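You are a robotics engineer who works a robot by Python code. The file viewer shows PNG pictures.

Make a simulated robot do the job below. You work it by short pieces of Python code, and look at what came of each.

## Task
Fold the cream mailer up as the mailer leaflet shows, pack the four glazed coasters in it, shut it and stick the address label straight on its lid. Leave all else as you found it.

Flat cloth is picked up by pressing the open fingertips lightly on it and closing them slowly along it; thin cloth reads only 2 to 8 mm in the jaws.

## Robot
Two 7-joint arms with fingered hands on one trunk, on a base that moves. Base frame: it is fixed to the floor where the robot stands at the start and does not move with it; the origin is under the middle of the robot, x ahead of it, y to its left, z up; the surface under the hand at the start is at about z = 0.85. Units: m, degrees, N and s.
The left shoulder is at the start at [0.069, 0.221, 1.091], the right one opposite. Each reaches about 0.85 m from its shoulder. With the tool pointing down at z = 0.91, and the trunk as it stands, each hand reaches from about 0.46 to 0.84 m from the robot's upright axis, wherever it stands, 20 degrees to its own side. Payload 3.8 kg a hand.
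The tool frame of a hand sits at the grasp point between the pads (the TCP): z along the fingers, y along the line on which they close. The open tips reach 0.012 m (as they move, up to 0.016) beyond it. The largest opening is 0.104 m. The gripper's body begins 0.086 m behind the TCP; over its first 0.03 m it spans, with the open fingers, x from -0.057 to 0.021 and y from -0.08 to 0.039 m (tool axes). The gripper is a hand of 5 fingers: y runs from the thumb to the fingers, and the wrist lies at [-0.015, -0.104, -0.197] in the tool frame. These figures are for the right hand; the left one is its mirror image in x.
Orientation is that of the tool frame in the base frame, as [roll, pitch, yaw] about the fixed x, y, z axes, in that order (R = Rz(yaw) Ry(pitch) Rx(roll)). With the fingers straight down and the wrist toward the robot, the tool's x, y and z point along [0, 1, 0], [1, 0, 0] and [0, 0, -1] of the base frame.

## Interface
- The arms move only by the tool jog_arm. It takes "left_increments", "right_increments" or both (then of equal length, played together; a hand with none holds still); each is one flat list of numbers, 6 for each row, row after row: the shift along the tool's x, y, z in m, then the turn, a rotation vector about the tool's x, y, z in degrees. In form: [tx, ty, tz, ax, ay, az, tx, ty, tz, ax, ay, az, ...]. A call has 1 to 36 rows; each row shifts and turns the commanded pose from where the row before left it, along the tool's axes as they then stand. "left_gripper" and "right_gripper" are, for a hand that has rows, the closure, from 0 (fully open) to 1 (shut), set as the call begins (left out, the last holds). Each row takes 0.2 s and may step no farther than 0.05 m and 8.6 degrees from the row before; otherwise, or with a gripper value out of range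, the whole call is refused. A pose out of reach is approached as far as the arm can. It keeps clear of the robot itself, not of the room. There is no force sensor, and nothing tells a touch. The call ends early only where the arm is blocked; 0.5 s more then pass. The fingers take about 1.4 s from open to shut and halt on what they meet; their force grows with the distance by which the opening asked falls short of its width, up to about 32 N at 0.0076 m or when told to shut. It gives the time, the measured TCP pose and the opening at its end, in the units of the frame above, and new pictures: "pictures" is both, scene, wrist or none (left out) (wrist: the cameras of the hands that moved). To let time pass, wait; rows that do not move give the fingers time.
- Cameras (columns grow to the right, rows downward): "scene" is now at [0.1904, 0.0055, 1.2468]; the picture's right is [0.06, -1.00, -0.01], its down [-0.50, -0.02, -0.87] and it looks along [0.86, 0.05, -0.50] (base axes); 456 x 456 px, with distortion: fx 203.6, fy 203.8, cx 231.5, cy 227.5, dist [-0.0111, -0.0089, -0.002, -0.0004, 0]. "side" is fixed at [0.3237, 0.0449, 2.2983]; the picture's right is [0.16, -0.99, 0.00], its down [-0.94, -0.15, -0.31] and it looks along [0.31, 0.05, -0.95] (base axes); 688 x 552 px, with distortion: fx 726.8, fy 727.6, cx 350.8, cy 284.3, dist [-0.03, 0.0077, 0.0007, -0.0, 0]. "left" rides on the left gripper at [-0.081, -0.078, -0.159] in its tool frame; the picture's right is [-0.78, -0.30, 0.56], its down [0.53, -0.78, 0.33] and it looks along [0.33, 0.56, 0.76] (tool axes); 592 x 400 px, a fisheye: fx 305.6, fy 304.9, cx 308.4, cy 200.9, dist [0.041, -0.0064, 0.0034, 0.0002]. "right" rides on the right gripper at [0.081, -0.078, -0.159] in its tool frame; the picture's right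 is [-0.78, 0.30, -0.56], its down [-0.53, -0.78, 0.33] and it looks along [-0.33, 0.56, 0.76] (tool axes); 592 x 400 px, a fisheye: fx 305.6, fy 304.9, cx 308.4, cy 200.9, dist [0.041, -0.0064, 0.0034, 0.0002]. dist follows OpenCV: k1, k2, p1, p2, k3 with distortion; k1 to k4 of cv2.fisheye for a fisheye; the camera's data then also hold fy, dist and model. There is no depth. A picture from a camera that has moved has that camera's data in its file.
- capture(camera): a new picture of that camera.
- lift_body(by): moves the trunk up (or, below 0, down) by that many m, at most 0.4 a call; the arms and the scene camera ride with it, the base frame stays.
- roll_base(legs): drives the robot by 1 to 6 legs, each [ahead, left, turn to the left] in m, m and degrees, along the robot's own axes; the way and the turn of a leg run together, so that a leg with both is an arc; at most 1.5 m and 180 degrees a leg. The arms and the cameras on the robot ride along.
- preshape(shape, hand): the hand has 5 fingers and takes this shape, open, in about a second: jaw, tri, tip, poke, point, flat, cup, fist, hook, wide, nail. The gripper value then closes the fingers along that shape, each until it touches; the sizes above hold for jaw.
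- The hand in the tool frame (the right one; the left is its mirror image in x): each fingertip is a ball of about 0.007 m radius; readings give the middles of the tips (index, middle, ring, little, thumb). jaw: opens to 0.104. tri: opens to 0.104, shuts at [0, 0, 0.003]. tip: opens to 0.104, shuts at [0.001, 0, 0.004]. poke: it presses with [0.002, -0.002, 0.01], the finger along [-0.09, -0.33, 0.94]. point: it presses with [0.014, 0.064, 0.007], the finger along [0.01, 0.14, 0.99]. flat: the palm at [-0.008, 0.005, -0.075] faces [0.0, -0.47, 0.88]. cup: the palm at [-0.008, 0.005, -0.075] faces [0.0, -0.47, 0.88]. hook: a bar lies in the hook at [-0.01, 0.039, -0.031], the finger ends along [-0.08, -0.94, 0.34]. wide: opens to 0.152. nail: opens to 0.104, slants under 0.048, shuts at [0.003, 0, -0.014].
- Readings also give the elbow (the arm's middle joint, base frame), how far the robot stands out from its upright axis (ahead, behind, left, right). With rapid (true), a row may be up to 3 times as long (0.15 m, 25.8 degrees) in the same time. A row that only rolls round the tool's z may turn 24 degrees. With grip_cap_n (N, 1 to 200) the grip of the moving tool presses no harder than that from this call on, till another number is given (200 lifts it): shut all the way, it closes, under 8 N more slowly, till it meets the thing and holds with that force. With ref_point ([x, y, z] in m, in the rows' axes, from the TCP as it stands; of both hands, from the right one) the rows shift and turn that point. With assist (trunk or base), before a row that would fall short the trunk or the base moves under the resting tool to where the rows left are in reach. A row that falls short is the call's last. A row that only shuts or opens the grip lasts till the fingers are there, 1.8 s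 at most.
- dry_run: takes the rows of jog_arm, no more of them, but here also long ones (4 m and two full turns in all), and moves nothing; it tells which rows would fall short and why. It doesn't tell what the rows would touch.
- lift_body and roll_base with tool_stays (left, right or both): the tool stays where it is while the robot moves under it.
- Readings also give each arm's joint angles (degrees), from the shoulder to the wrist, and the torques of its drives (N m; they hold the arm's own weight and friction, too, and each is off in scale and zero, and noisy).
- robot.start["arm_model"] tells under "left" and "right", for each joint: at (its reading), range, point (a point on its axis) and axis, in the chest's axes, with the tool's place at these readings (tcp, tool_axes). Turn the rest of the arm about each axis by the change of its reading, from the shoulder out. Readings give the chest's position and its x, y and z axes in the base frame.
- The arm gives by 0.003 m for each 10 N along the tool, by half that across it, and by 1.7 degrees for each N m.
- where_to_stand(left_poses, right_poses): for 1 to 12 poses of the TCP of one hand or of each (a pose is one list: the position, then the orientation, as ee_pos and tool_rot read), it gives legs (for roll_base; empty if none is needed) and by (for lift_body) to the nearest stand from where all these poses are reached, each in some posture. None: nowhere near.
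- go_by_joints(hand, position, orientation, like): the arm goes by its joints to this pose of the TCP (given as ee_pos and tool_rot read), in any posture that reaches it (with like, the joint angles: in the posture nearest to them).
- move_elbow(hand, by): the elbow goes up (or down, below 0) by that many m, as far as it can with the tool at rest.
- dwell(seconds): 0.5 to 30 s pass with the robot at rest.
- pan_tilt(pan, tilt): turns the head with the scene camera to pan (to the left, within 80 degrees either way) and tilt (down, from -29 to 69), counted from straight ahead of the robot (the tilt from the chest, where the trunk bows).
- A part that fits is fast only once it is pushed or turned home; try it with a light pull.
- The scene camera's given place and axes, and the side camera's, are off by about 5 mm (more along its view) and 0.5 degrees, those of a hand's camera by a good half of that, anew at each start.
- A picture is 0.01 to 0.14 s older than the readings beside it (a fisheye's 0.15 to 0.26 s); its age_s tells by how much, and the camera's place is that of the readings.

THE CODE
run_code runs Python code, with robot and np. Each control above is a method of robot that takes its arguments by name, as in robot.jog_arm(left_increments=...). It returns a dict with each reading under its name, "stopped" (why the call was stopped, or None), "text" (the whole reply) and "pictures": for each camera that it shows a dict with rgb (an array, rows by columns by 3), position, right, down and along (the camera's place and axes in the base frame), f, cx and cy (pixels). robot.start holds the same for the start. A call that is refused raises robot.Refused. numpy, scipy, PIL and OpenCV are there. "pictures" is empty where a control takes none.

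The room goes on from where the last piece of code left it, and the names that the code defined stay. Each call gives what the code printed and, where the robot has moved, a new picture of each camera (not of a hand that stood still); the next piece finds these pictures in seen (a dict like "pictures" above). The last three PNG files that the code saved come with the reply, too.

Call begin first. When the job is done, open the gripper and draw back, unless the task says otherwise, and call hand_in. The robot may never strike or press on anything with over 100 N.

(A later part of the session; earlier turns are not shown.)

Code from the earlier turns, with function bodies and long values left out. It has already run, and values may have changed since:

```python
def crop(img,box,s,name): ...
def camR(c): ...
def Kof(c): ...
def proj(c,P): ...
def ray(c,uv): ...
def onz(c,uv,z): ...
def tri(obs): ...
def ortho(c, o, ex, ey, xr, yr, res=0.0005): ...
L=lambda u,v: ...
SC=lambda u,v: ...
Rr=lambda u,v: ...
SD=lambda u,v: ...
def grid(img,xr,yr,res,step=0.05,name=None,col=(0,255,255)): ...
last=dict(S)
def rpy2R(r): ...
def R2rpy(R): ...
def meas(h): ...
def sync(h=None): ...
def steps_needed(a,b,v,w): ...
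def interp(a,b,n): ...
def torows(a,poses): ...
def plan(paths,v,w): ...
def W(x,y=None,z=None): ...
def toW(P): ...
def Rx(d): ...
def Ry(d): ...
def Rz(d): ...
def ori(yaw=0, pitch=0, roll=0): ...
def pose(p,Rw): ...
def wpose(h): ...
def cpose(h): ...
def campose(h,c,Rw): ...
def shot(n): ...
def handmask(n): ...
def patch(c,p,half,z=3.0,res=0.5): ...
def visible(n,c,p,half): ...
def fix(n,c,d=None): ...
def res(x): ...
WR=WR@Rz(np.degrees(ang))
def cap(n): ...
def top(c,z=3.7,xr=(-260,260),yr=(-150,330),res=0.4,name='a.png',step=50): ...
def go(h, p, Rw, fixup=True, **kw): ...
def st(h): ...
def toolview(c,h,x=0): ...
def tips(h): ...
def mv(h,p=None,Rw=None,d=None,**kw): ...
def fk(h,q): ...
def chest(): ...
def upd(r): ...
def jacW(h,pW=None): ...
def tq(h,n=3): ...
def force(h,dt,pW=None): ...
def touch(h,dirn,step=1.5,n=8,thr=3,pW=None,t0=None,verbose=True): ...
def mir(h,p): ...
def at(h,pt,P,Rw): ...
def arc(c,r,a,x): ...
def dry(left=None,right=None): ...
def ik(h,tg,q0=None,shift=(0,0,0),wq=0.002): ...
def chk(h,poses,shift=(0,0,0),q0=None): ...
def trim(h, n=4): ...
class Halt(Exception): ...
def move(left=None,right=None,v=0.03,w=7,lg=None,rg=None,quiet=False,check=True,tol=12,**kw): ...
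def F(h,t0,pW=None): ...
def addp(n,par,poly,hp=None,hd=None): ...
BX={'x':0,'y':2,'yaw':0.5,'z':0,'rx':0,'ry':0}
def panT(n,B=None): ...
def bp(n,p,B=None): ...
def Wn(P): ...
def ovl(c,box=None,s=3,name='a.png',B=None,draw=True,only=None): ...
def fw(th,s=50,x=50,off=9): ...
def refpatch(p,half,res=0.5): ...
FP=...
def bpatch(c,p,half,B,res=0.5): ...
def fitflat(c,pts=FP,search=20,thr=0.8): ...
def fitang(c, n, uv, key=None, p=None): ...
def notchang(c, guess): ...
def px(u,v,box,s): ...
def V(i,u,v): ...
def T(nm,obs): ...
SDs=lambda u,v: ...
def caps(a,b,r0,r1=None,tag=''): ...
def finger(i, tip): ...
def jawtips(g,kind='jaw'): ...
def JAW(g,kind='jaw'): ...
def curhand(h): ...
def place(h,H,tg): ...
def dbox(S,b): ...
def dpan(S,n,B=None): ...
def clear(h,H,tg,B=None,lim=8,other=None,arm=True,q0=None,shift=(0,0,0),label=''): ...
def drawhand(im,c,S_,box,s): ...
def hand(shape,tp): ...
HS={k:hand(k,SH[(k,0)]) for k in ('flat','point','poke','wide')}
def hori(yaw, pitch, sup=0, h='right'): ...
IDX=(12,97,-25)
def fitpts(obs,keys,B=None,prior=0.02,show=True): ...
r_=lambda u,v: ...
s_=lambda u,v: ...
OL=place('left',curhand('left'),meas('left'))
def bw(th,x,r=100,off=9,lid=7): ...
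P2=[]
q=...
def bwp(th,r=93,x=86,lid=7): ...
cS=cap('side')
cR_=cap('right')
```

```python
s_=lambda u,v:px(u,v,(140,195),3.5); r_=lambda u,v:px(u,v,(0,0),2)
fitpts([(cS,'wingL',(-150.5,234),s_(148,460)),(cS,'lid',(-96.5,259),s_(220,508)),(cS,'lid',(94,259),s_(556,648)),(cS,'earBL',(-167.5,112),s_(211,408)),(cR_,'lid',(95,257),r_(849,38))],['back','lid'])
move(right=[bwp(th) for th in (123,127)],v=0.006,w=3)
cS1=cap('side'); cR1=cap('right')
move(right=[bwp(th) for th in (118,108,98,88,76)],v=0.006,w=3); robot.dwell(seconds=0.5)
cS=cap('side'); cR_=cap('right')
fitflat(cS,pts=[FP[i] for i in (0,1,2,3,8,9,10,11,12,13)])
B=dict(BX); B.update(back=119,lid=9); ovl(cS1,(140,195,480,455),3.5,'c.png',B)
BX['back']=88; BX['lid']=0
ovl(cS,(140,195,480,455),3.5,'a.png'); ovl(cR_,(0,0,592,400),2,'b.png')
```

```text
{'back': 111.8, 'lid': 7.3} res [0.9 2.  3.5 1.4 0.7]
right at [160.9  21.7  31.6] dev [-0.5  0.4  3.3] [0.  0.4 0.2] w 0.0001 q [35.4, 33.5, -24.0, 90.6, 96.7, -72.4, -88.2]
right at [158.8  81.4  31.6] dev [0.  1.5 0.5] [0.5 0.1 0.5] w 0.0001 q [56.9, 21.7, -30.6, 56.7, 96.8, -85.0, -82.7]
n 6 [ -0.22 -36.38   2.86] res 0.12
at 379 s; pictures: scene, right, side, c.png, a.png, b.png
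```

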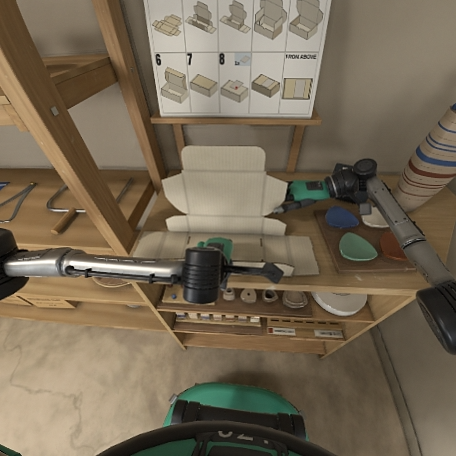

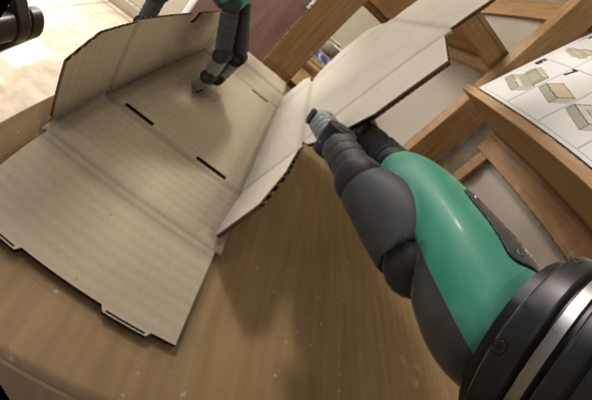

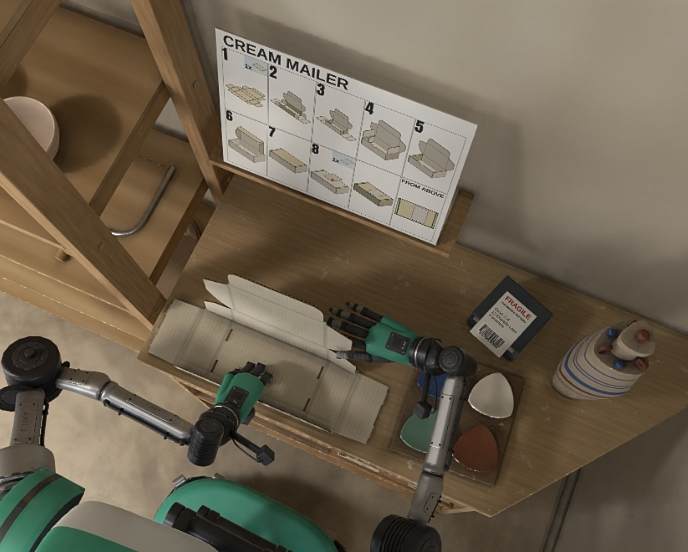

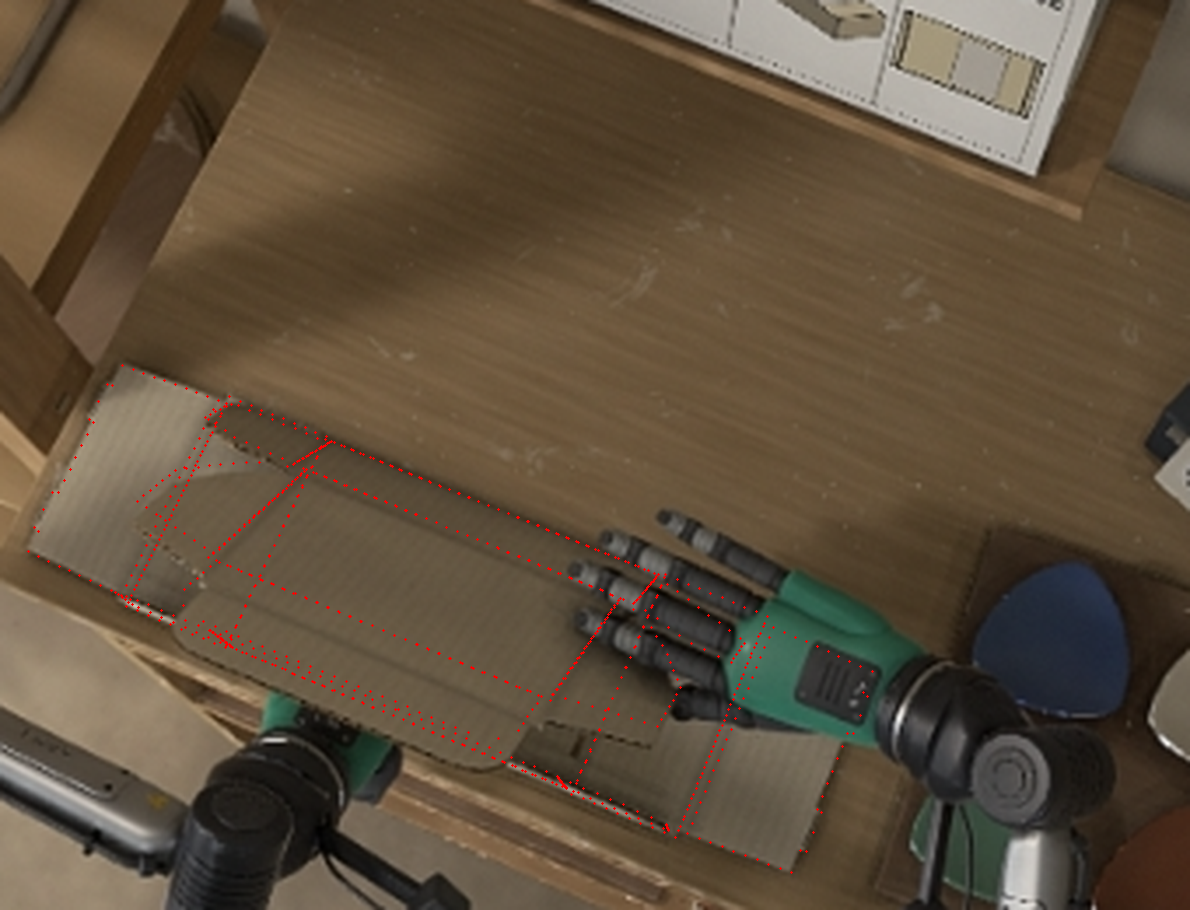

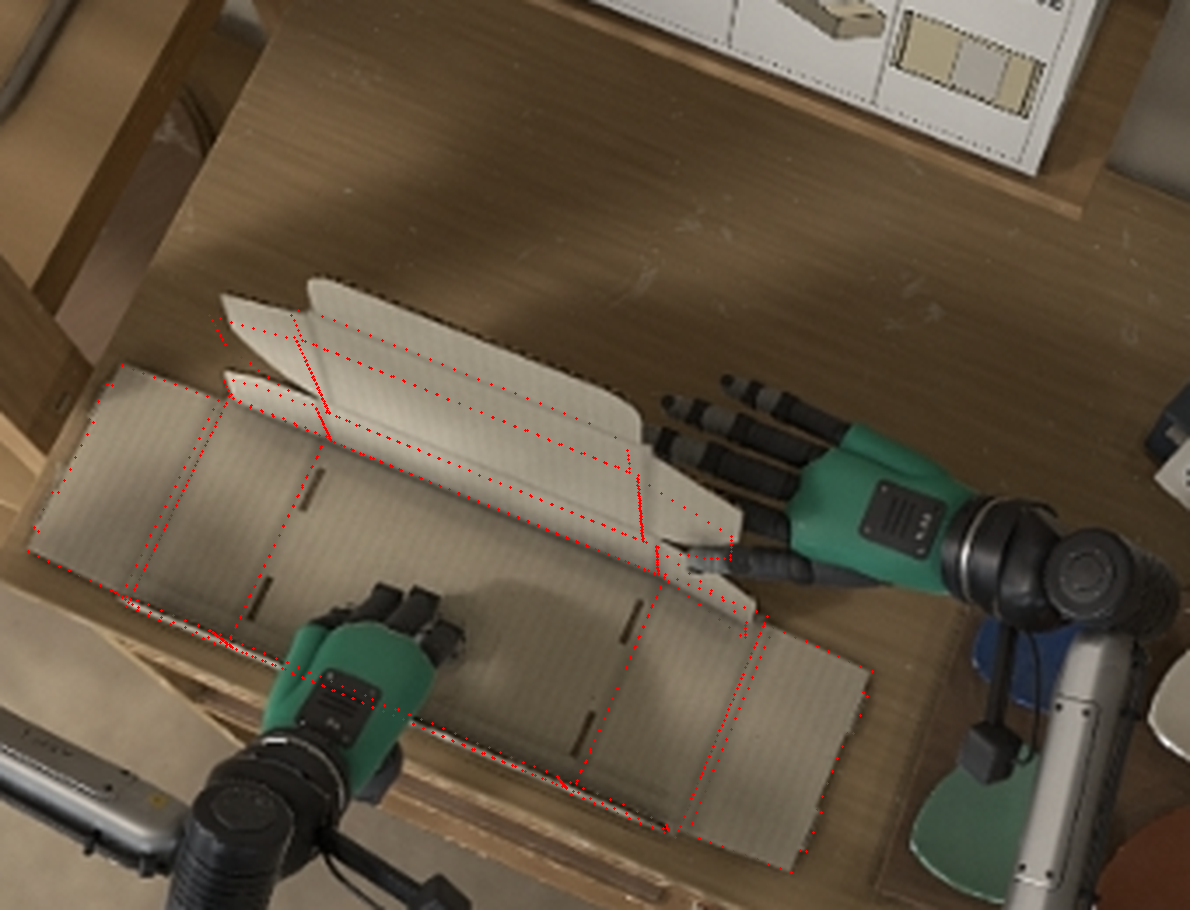

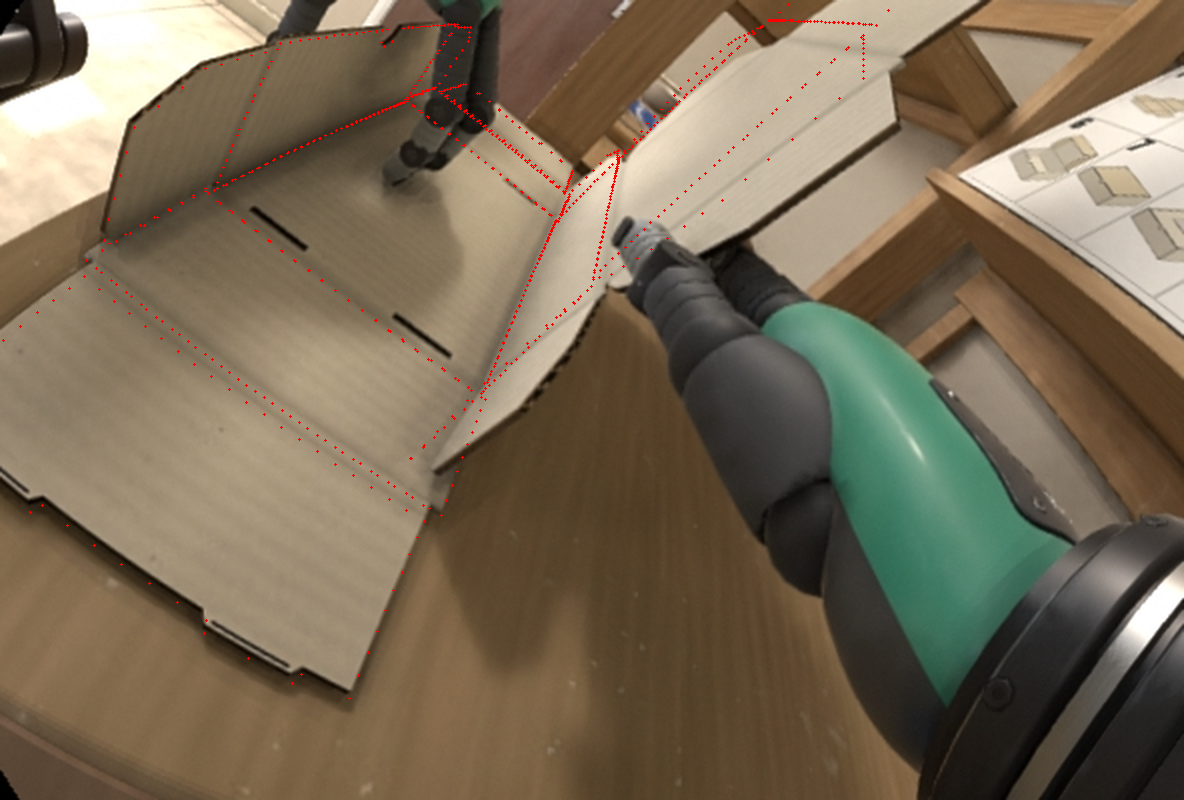

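```python
B=dict(BX); B.update(back=119,lid=9)
fitpts([(cS1,'wingL',(-150.5,234),s_(133,530)),(cS1,'lid',(-96.5,259),s_(200,588)),(cS1,'lid',(94,259),s_(533,724)),(cS1,'earBL',(-167.5,112),s_(207,424))],['back','lid'],B)
fitpts([(cS,'wingL',(-150.5,234),s_(220,295)),(cS,'lid',(94,259),s_(646,445)),(cS,'earBL',(-167.5,112),s_(224,371)),(cS,'lid',(-96,131),s_(326,400)),(cR_,'lid',(95,257),r_(903,62)),(cR_,'wingR',(150.5,234),r_(900,127)),(cR_,'earBR',(167.5,73),r_(433,473)),(cR_,'back',(104.5,129),r_(608,288))],['back','lid','wingR','earBR'])
S_,t=place('right',curhand('right'),meas('right'))
for n in ('lid','wingR','earBR'): d=dpan(S_,n); print(n,t[d.argmin()],d.min().round(1))
```

```text
{'back': 124.3, 'lid': 9.3} res [2.1 0.3 2.6 2.1]
{'back': 82.7, 'lid': 1.1, 'wingR': 3.2, 'earBR': 8.4} res [1.  1.2 0.6 5.3 2.7 0.3 0.7 4.2]
lid i 7.7
wingR t 1.3
earBR t 24.0
at 379 s; pictures: none, as the robot has not moved
```

```python
mv('right',d=[0,-3,0],v=0.003); mv('right',d=[35,0,8],v=0.008); robot.dwell(seconds=0.5)
cS=cap('side'); cR_=cap('right')
ovl(cS,(140,195,480,455),3.5,'a.png'); ovl(cR_,(0,0,592,400),2,'b.png')
```

```text
at 382 s; pictures: scene, right, side, a.png, b.png
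```

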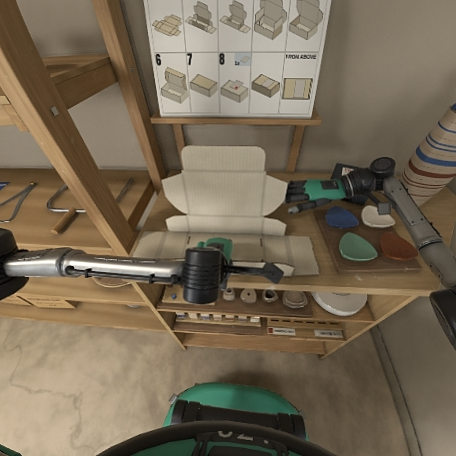

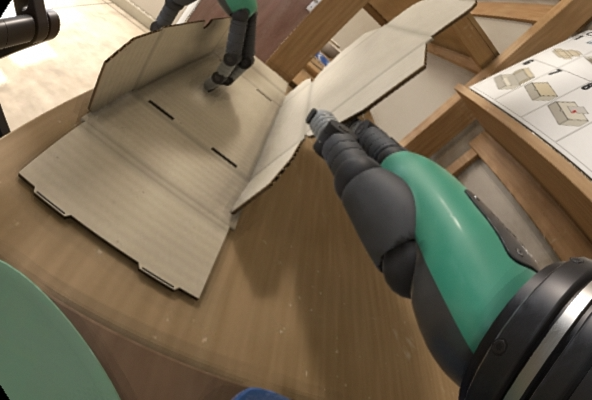

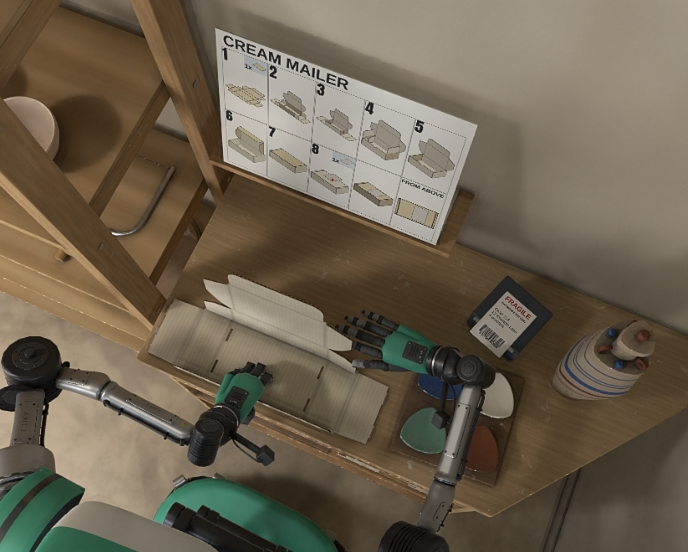

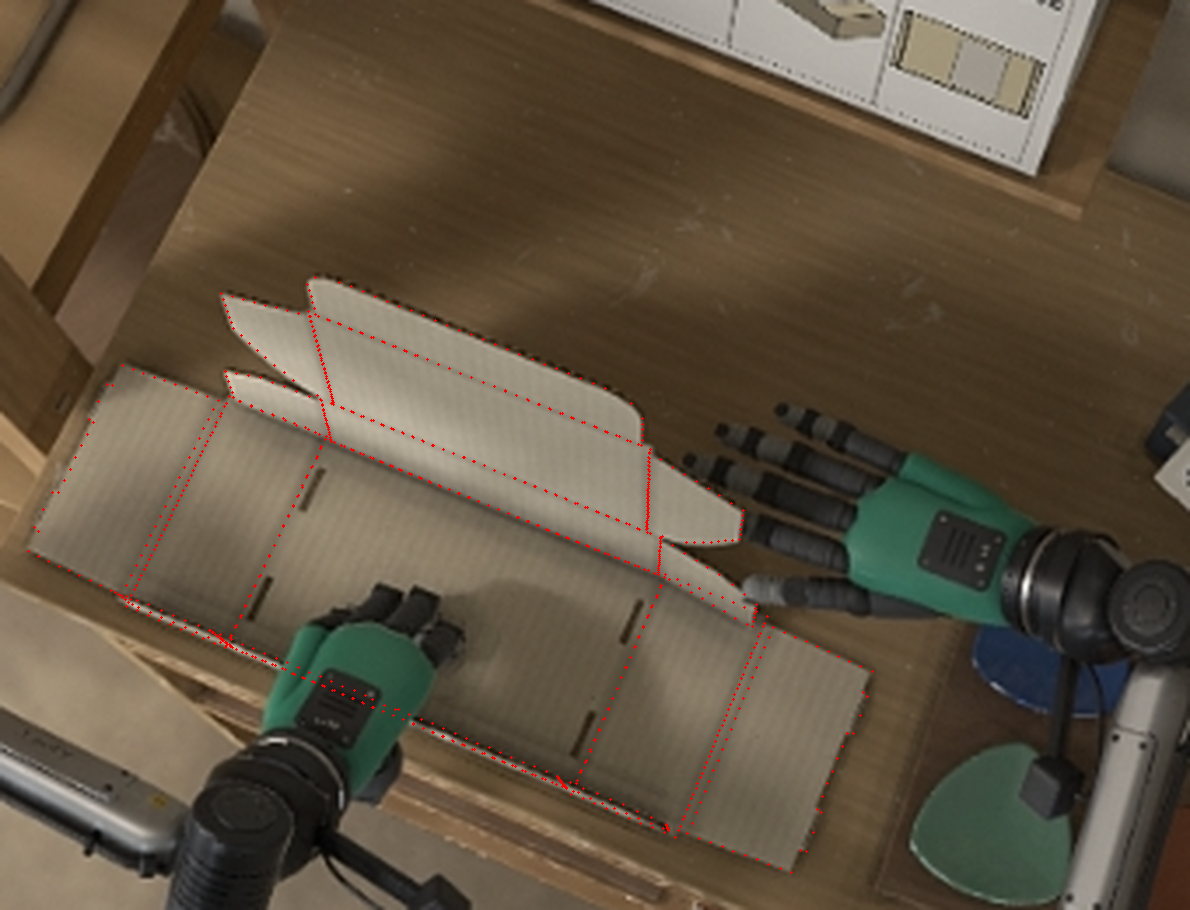

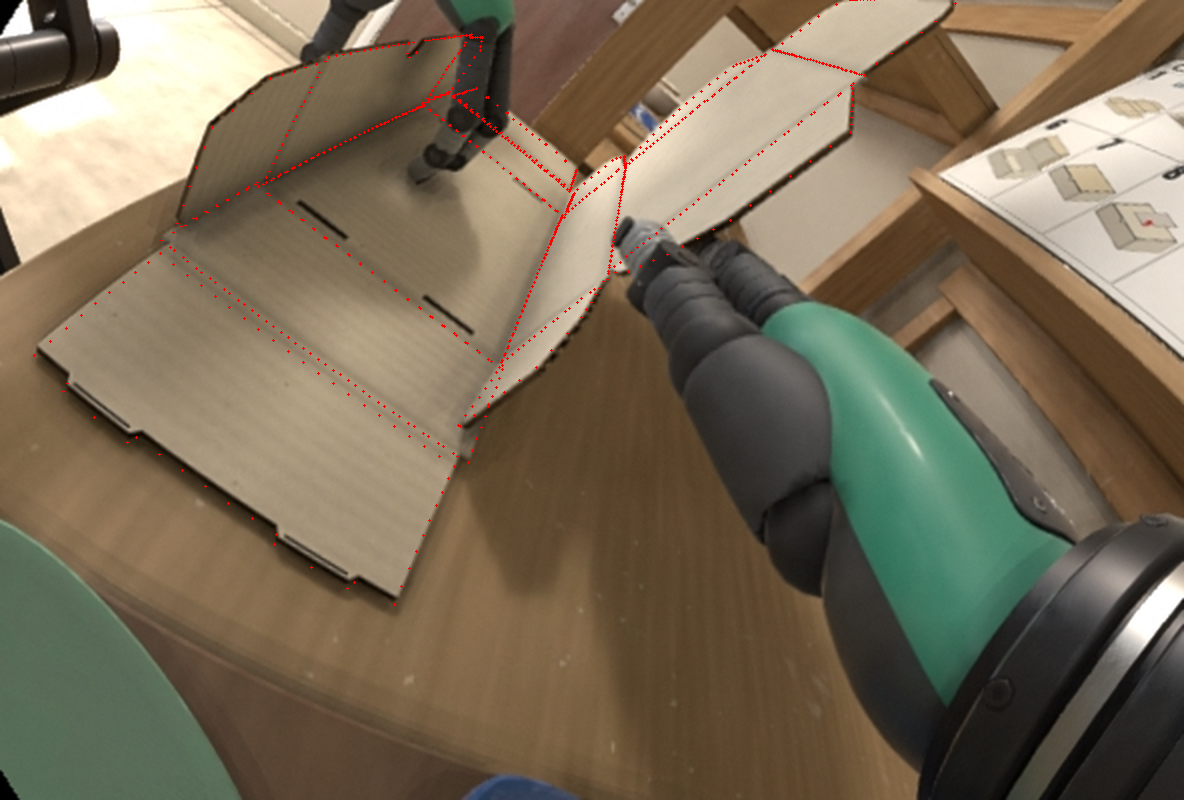

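```python
move(right=[bwp(79,x=100),bwp(80)],v=0.008,w=3,quiet=True)
move(right=[bwp(th) for th in (90,100,110,120,127,132.5)],v=0.007,w=3)
cS1=cap('side')
move(right=[bwp(th) for th in (126,118,108,98,90,84)],v=0.006,w=3,quiet=True); mv('right',d=[35,0,8],v=0.008); robot.dwell(seconds=0.5)
cS=cap('side'); cR_=cap('right')
fitflat(cS,pts=[FP[i] for i in (0,1,2,3,8,9,10,11,12,13)])
B=dict(BX); B.update(back=130,lid=10); ovl(cS1,(140,195,480,455),3.5,'c.png',B)
BX['back']=87.5
ovl(cS,(140,195,480,455),3.5,'a.png'); ovl(cR_,(0,0,592,400),2,'b.png')
```

```text
right at [162.4  13.2  21. ] dev [ 0.6 -0.6 -1.9] [0.1 0.  0.1] w 0.0001 q [33.6, 34.1, -24.1, 91.9, 96.3, -71.3, -88.7]
n 6 [ -0.1  -36.63   2.7 ] res 0.24
at 391 s; pictures: scene, right, side, c.png, a.png, b.png
```

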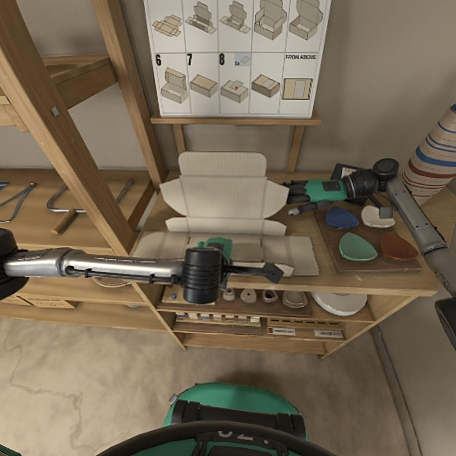

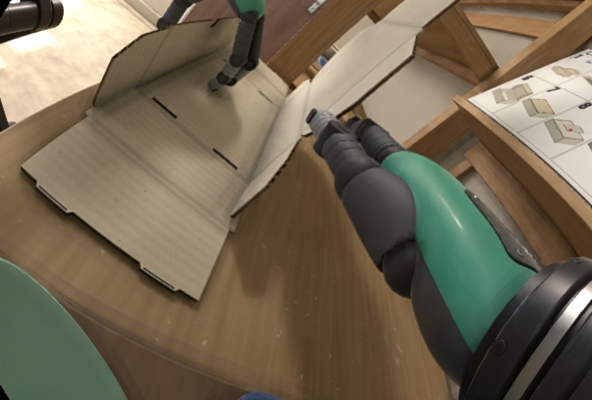

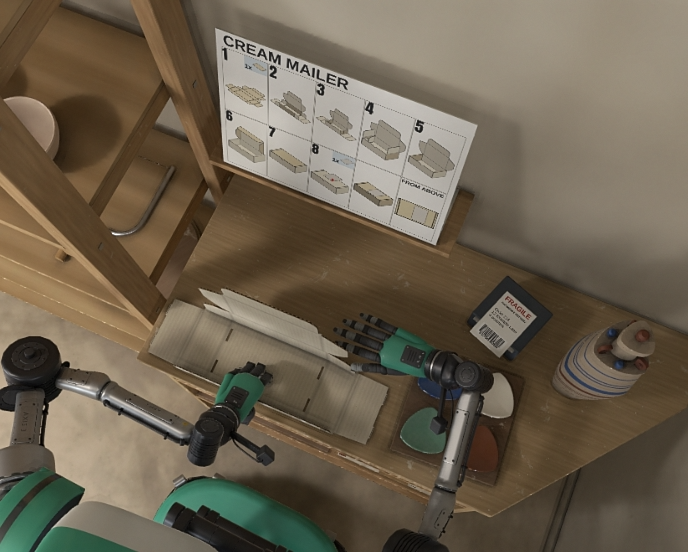

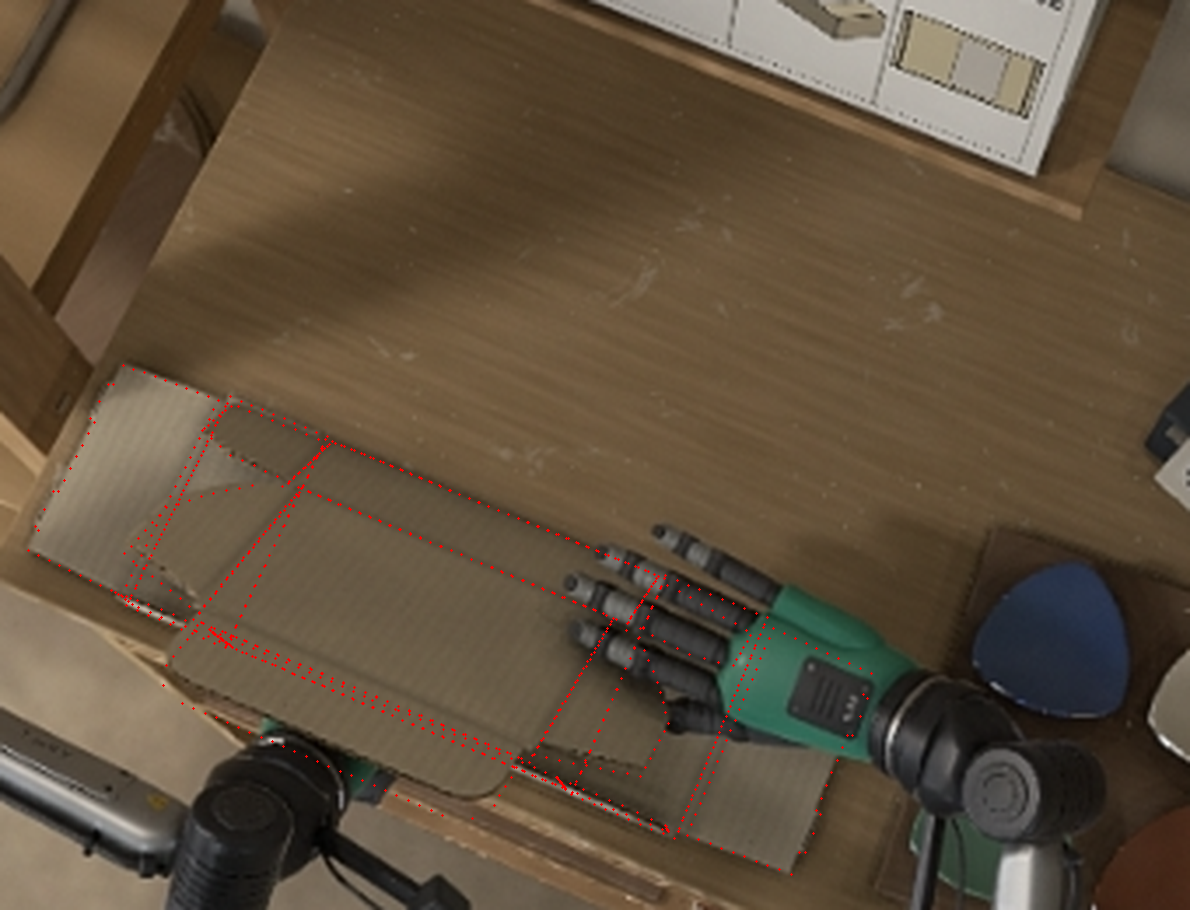

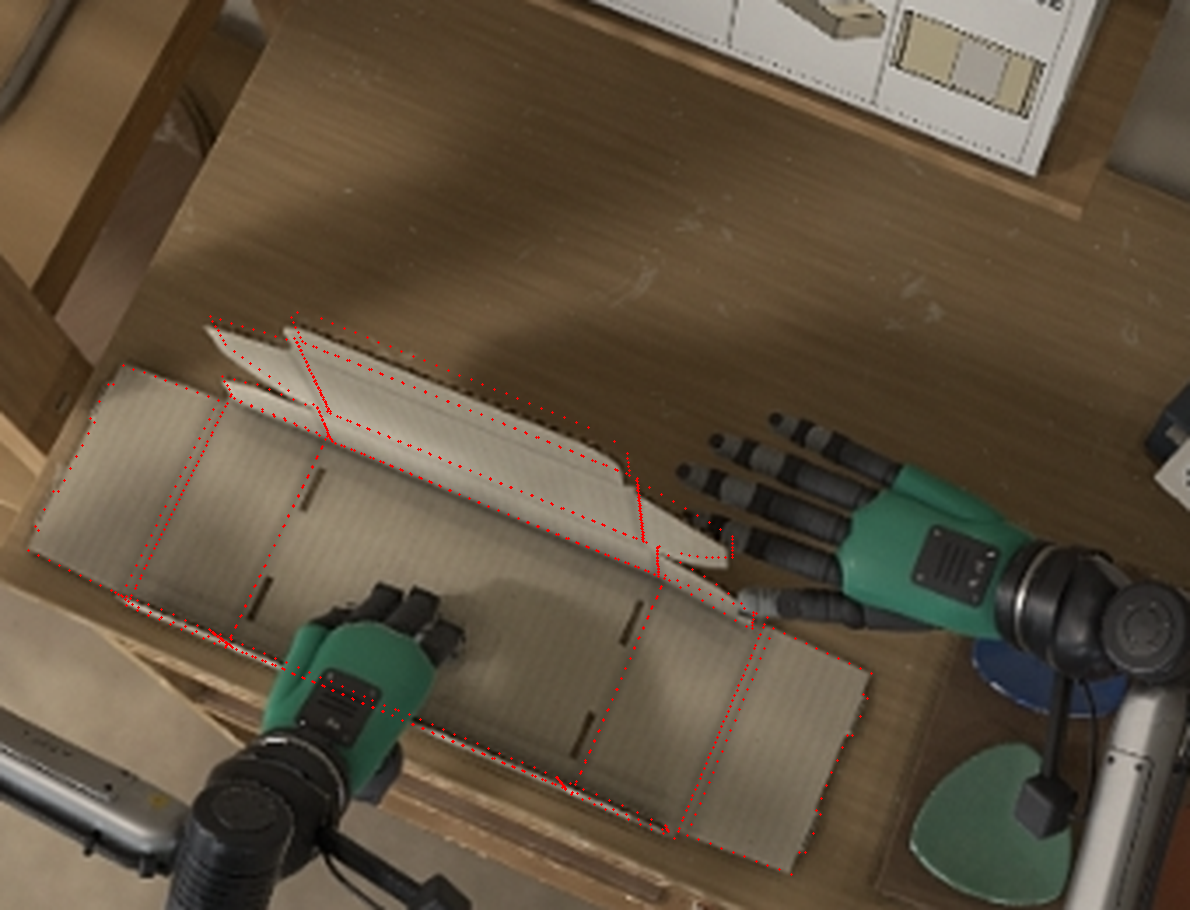

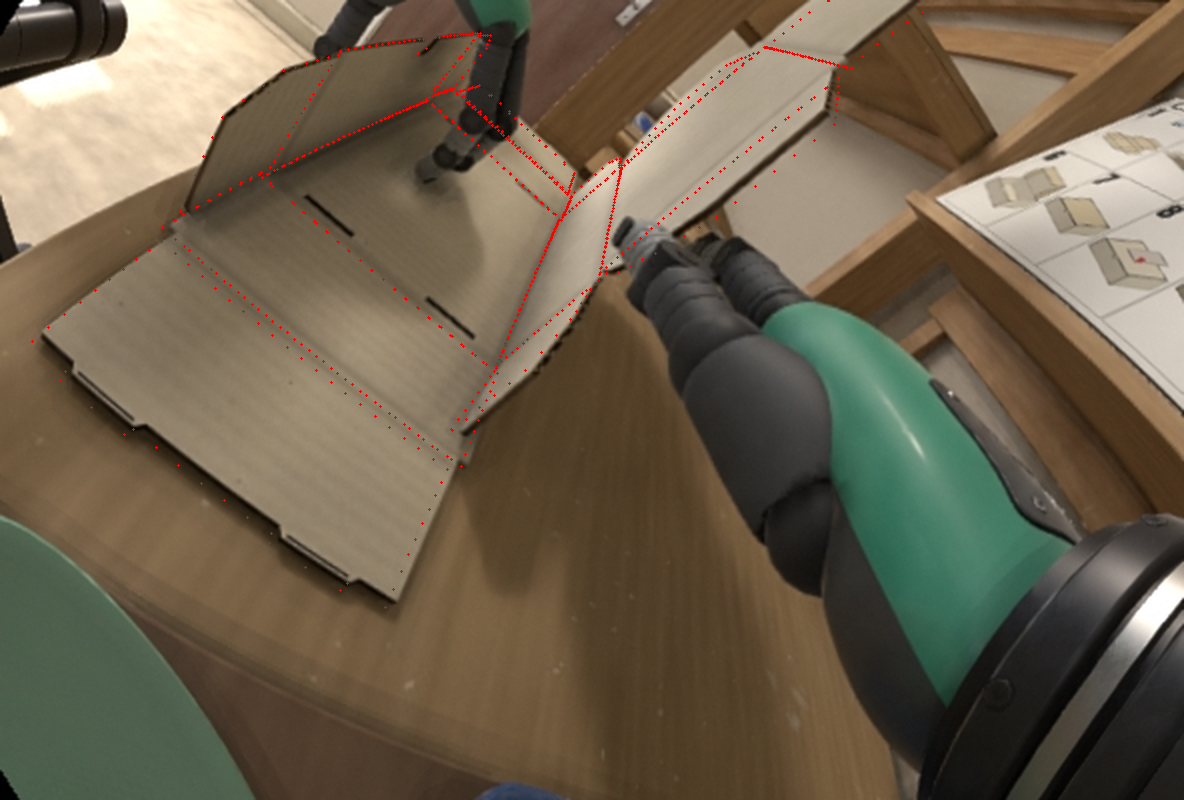

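```python
BX.update(back=88.5,lid=2,earBR=6,wingR=3)
PT=(14,61,0)
def earp(n,a,r=46,z=17,off=8.5,B=None):
    B=dict(B or BX); B[n]=a; sx=1 if n[-1]=='R' else -1; sy=1 if n[3]=='B' else -1
    return bp(n,[sx*(104.5+r),sy*(66.3+z),-off],B),B
OL=place('left',curhand('left'),meas('left')); q=None; PE=[]
for a,yw,pt in [(-15,102,10),(5,102,10),(30,98,8),(55,88,5),(80,72,3),(100,60,0),(118,52,0)]:
    P,B=earp('earBR',a); tg=at('right',PT,P,hori(yw,pt,0)); PE.append(tg)
    if a<0: B=BX
    q=clear('right',HS['point'],tg,B,q0=q,other=OL,label=a)
B0=dict(BX); B0['earBR']=80; PF=[]
for a,yw,pt in [(-15,30,5),(0,30,5),(30,40,5),(55,50,5),(80,60,3),(100,65,0),(118,68,0)]:
    P,B=earp('earFR',a,B=B0); tg=at('right',PT,P,hori(yw,pt,0)); PF.append(tg)
    if a<0: B=B0
    q=clear('right',HS['point'],tg,B,q0=q,other=OL,label=a)
```

```text
-15 r [198, 83, 9] q[67, 19, -38, 43, 89, -94, -90] 
5 r [203, 68, 9] q[63, 23, -37, 52, 90, -94, -87] earBR/i 0
30 r [204, 44, 12] q[56, 28, -36, 68, 89, -91, -77] earBR/i -0
55 r [197, 16, 16] q[48, 34, -34, 85, 85, -84, -60] earBR/i -0
80 r [182, -14, 18] q[39, 39, -32, 103, 74, -76, -37] earBR/i -0
100 r [164, -30, 21] q[37, 39, -33, 111, 62, -76, -18] earBR/i -1
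118 r [146, -37, 21] q[35, 37, -34, 116, 53, -76, -6] earBR/i -1; OTHER cam/cam 24
-15 r [193, -162, 14] IK FAIL 16 5 q[-6, 28, -9, 143, 32, -82, 1] 
0 r [196, -150, 14] IK FAIL 11 3 q[-7, 19, -6, 143, 28, -85, -6] earFR/i -1
30 r [201, -118, 15] q[-2, 22, -4, 138, 37, -84, -14] earFR/i -0
55 r [195, -93, 16] q[6, 23, -6, 130, 46, -86, -23] earFR/i -0
80 r [181, -72, 18] q[16, 22, -10, 122, 51, -90, -30] earFR/i -0
100 r [167, -65, 22] q[22, 21, -14, 118, 51, -94, -31] earFR/i -0
118 r [153, -65, 22] q[24, 20, -16, 116, 52, -94, -33] earFR/i -0
at 391 s; pictures: none, as the robot has not moved
```

```python
mv('right',d=[60,0,70])
upd(robot.preshape(shape='point',hand='right'))
tg=PE[0]; up=lambda tg,d:(tg[0]+WR@np.array(d,float)/1000,tg[1])
move(right=[up(tg,[30,0,80]),up(tg,[10,0,25])]); trim('right',3); print(np.round(np.array(last['right_fingertips'])*1000))
move(right=PE,v=0.008,w=4)
cS1=cap('side'); cL1=cap('left')
move(right=[PE[-2],PE[-3],PE[-4]],v=0.008,w=4); robot.dwell(seconds=0.5)
cS=cap('side'); cL=cap('left')
fitflat(cS,pts=[FP[i] for i in (0,1,2,3,8,9,10,11,12,13)])
B=dict(BX); B['earBR']=118; ovl(cL1,(200,0,592,300),2.5,'a.png',B)
BX['earBR']=80; ovl(cL,(200,0,592,300),2.5,'b.png'); ovl(cS,(140,255,440,465),3.5,'c.png')
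```

```text
right at [206.2  84.6  34.1] dev [-2.   1.3  0.2] [ 0.2 -0.1  0.3] w 0.096 q [68.2, 20.6, -38.2, 45.4, 89.9, -96.1, -88.0]
right trim [-0.9  2.3 -0.2] [0.2 0.  0.2]
[[ 14.  63.  -0.]
 [-10.  -6. -58.]
 [-26. -10. -62.]
 [-38.  -8. -67.]
 [ 18.  31. -27.]]
right at [147.4 -38.   19.1] dev [ 1.6 -1.2 -2.1] [-0.   0.1  0.1] w 0.0 q [38.5, 41.3, -39.4, 115.9, 56.2, -71.7, -3.2]
right at [196.6  13.   15.8] dev [-0.6 -2.7  0.3] [-0.1  0.1  0.2] w 0.0 q [49.2, 36.5, -37.0, 85.8, 87.7, -81.9, -60.0]
n 4 [ -0.11 -36.69   2.64] res 0.07
at 406 s; pictures: scene, right, side, a.png, b.png, c.png
```

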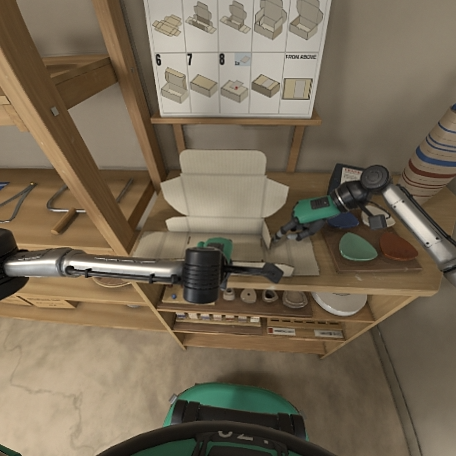

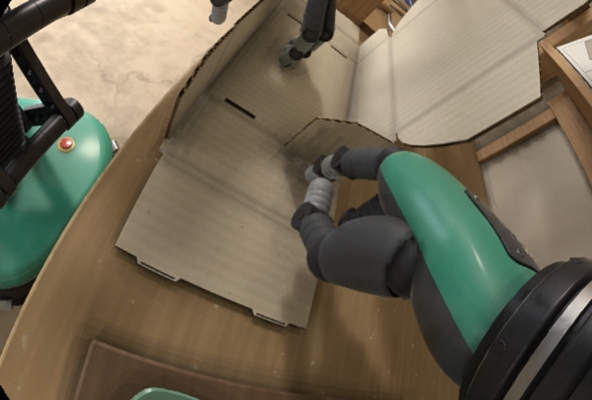

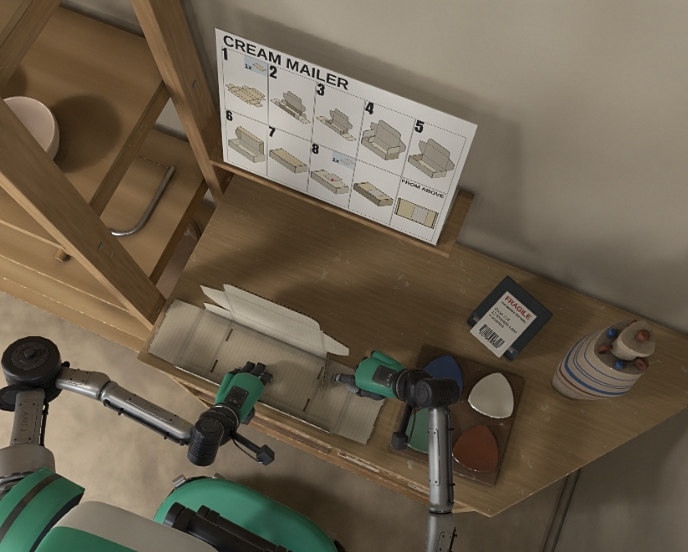

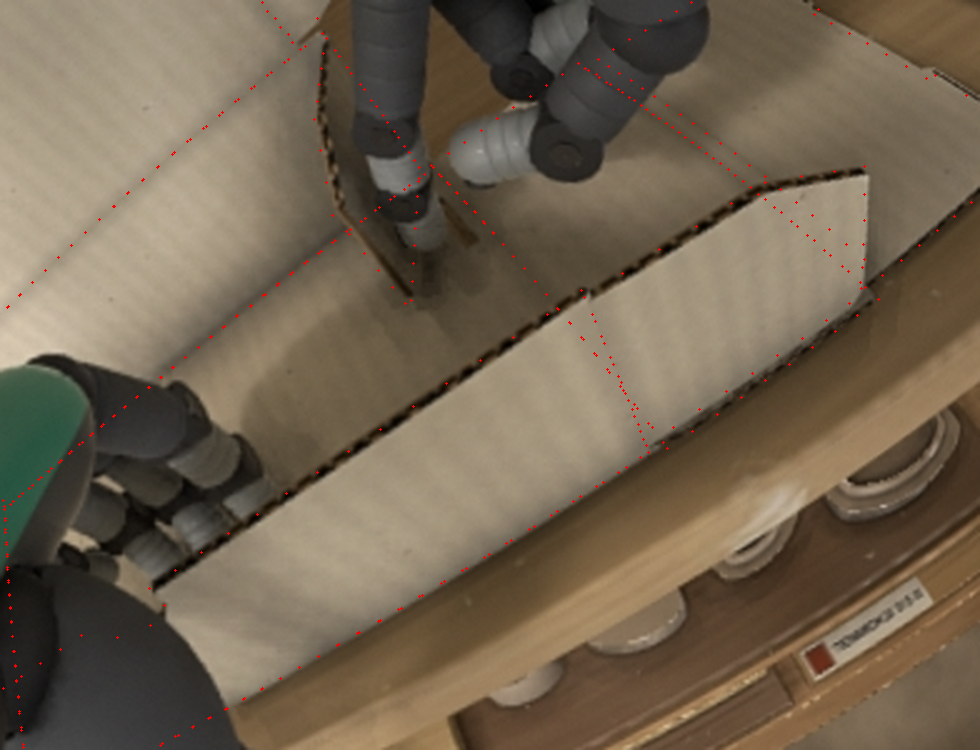

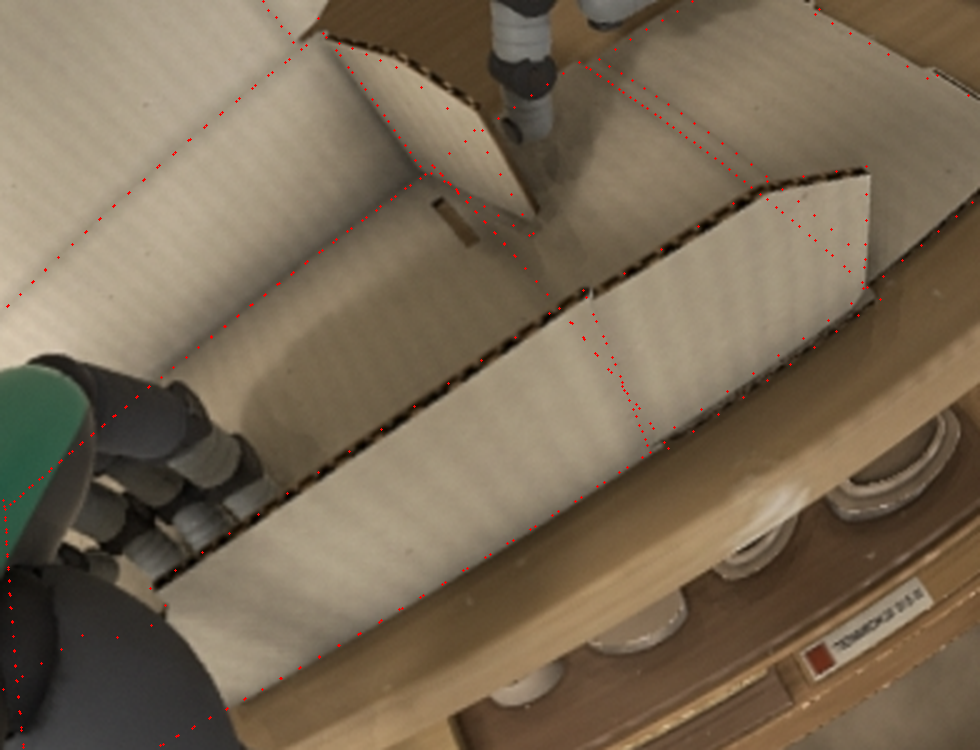

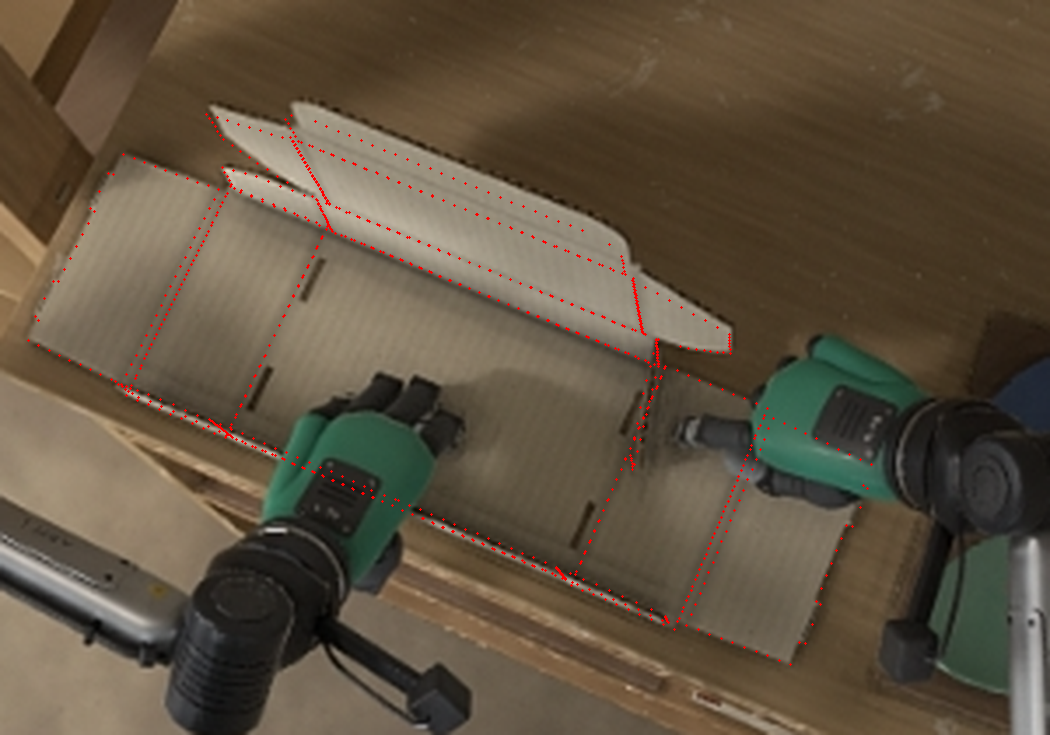

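```python
BX.update(back=87.5,earBR=74)
def earpath(h,n,lst,pt_=PT,shape='point',r=46,z=17,show=True,other=None,B=None):
    out=[];q=None
    for a,yw,pt in lst:
        P,B_=earp(n,a,r,z,B=B); tg=at(h,pt_,P,hori(yw,pt,0,h)); out.append(tg)
        if show: q=clear(h,HS[shape],tg,B_,q0=q,other=other,label=a)
    return out
PE=earpath('right','earBR',[(70,78,3),(90,68,0),(110,60,0),(122,58,0),(133,58,0)],other=OL,r=44)
PF=earpath('right','earFR',[(-15,58,5),(0,58,5),(30,60,5),(55,62,5),(80,65,3),(100,70,0),(118,74,0),(133,78,0)],other=OL,r=44,B=dict(BX,earBR=86))
```

```text
70 r [188, -1, 18] q[45, 40, -37, 96, 81, -76, -45] earBR/i -0
90 r [174, -18, 22] q[42, 41, -37, 105, 72, -74, -28] earBR/i -1
110 r [156, -28, 22] q[40, 40, -38, 111, 63, -73, -15] earBR/i -1
122 r [146, -28, 22] q[40, 39, -39, 111, 61, -73, -12] earBR/i -1
133 r [138, -24, 22] q[41, 38, -40, 110, 60, -73, -12] earBR/i -1; wingR/palm 5
-15 r [207, -137, 14] q[0, 43, -6, 135, 61, -74, -22] earFR/i -2
0 r [211, -125, 14] q[2, 42, -6, 133, 62, -74, -23] earFR/i -2
30 r [209, -100, 15] q[9, 41, -10, 127, 64, -76, -26] earFR/i -1
55 r [198, -82, 16] q[15, 38, -14, 123, 64, -77, -28] earFR/i -0
80 r [183, -69, 18] q[22, 36, -19, 119, 63, -81, -28] earFR/i -0
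100 r [168, -62, 22] q[28, 33, -23, 115, 63, -85, -30] earFR/i -1
118 r [155, -60, 21] q[31, 31, -25, 113, 64, -86, -33] earFR/i -0
133 r [144, -61, 21] q[33, 30, -27, 111, 65, -87, -36] earFR/i 0
at 406 s; pictures: none, as the robot has not moved
```

```python
move(right=PE,v=0.008,w=4,quiet=True); move(right=PE[-2::-1]+[up(PE[0],[15,0,0])],v=0.008,w=4,quiet=True)
move(right=[up(PE[0],[25,0,75]),up(PF[0],[0,-5,75]),up(PF[0],[0,-5,10])],v=0.02)
move(right=PF,v=0.008,w=4); cL1=cap('left')
move(right=PF[-2:2:-1],v=0.008,w=4,quiet=True); mv('right',d=[20,0,10]); robot.dwell(seconds=0.5)
cS=cap('side'); cL=cap('left'); cR_=cap('right')
fitflat(cS,pts=[FP[i] for i in (0,1,2,3,8,9,10,11,12,13)])
BX['earBR']=86; BX['earFR']=86; ovl(cL,(200,0,592,300),2.5,'b.png'); ovl(cS,(140,255,440,465),3.5,'c.png'); ovl(cR_,(0,0,450,400),2.5,'a.png')
```

```text
right at [ 208.6 -144.3   25.9] dev [ 1.1 -2.5  1.9] [ 0.  -0.1  0.3] w 0.0958 q [11.4, 72.0, -22.2, 137.3, 71.7, -50.3, -9.9]
right at [145.7 -62.3  21.6] dev [ 1.3 -1.4  0.3] [-0.2 -0.2  0.1] w 0.0958 q [42.2, 41.8, -40.8, 111.0, 75.0, -75.5, -31.5]
n 4 [ -0.07 -36.61   2.71] res 0.06
at 424 s; pictures: scene, right, side, b.png, c.png, a.png
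```

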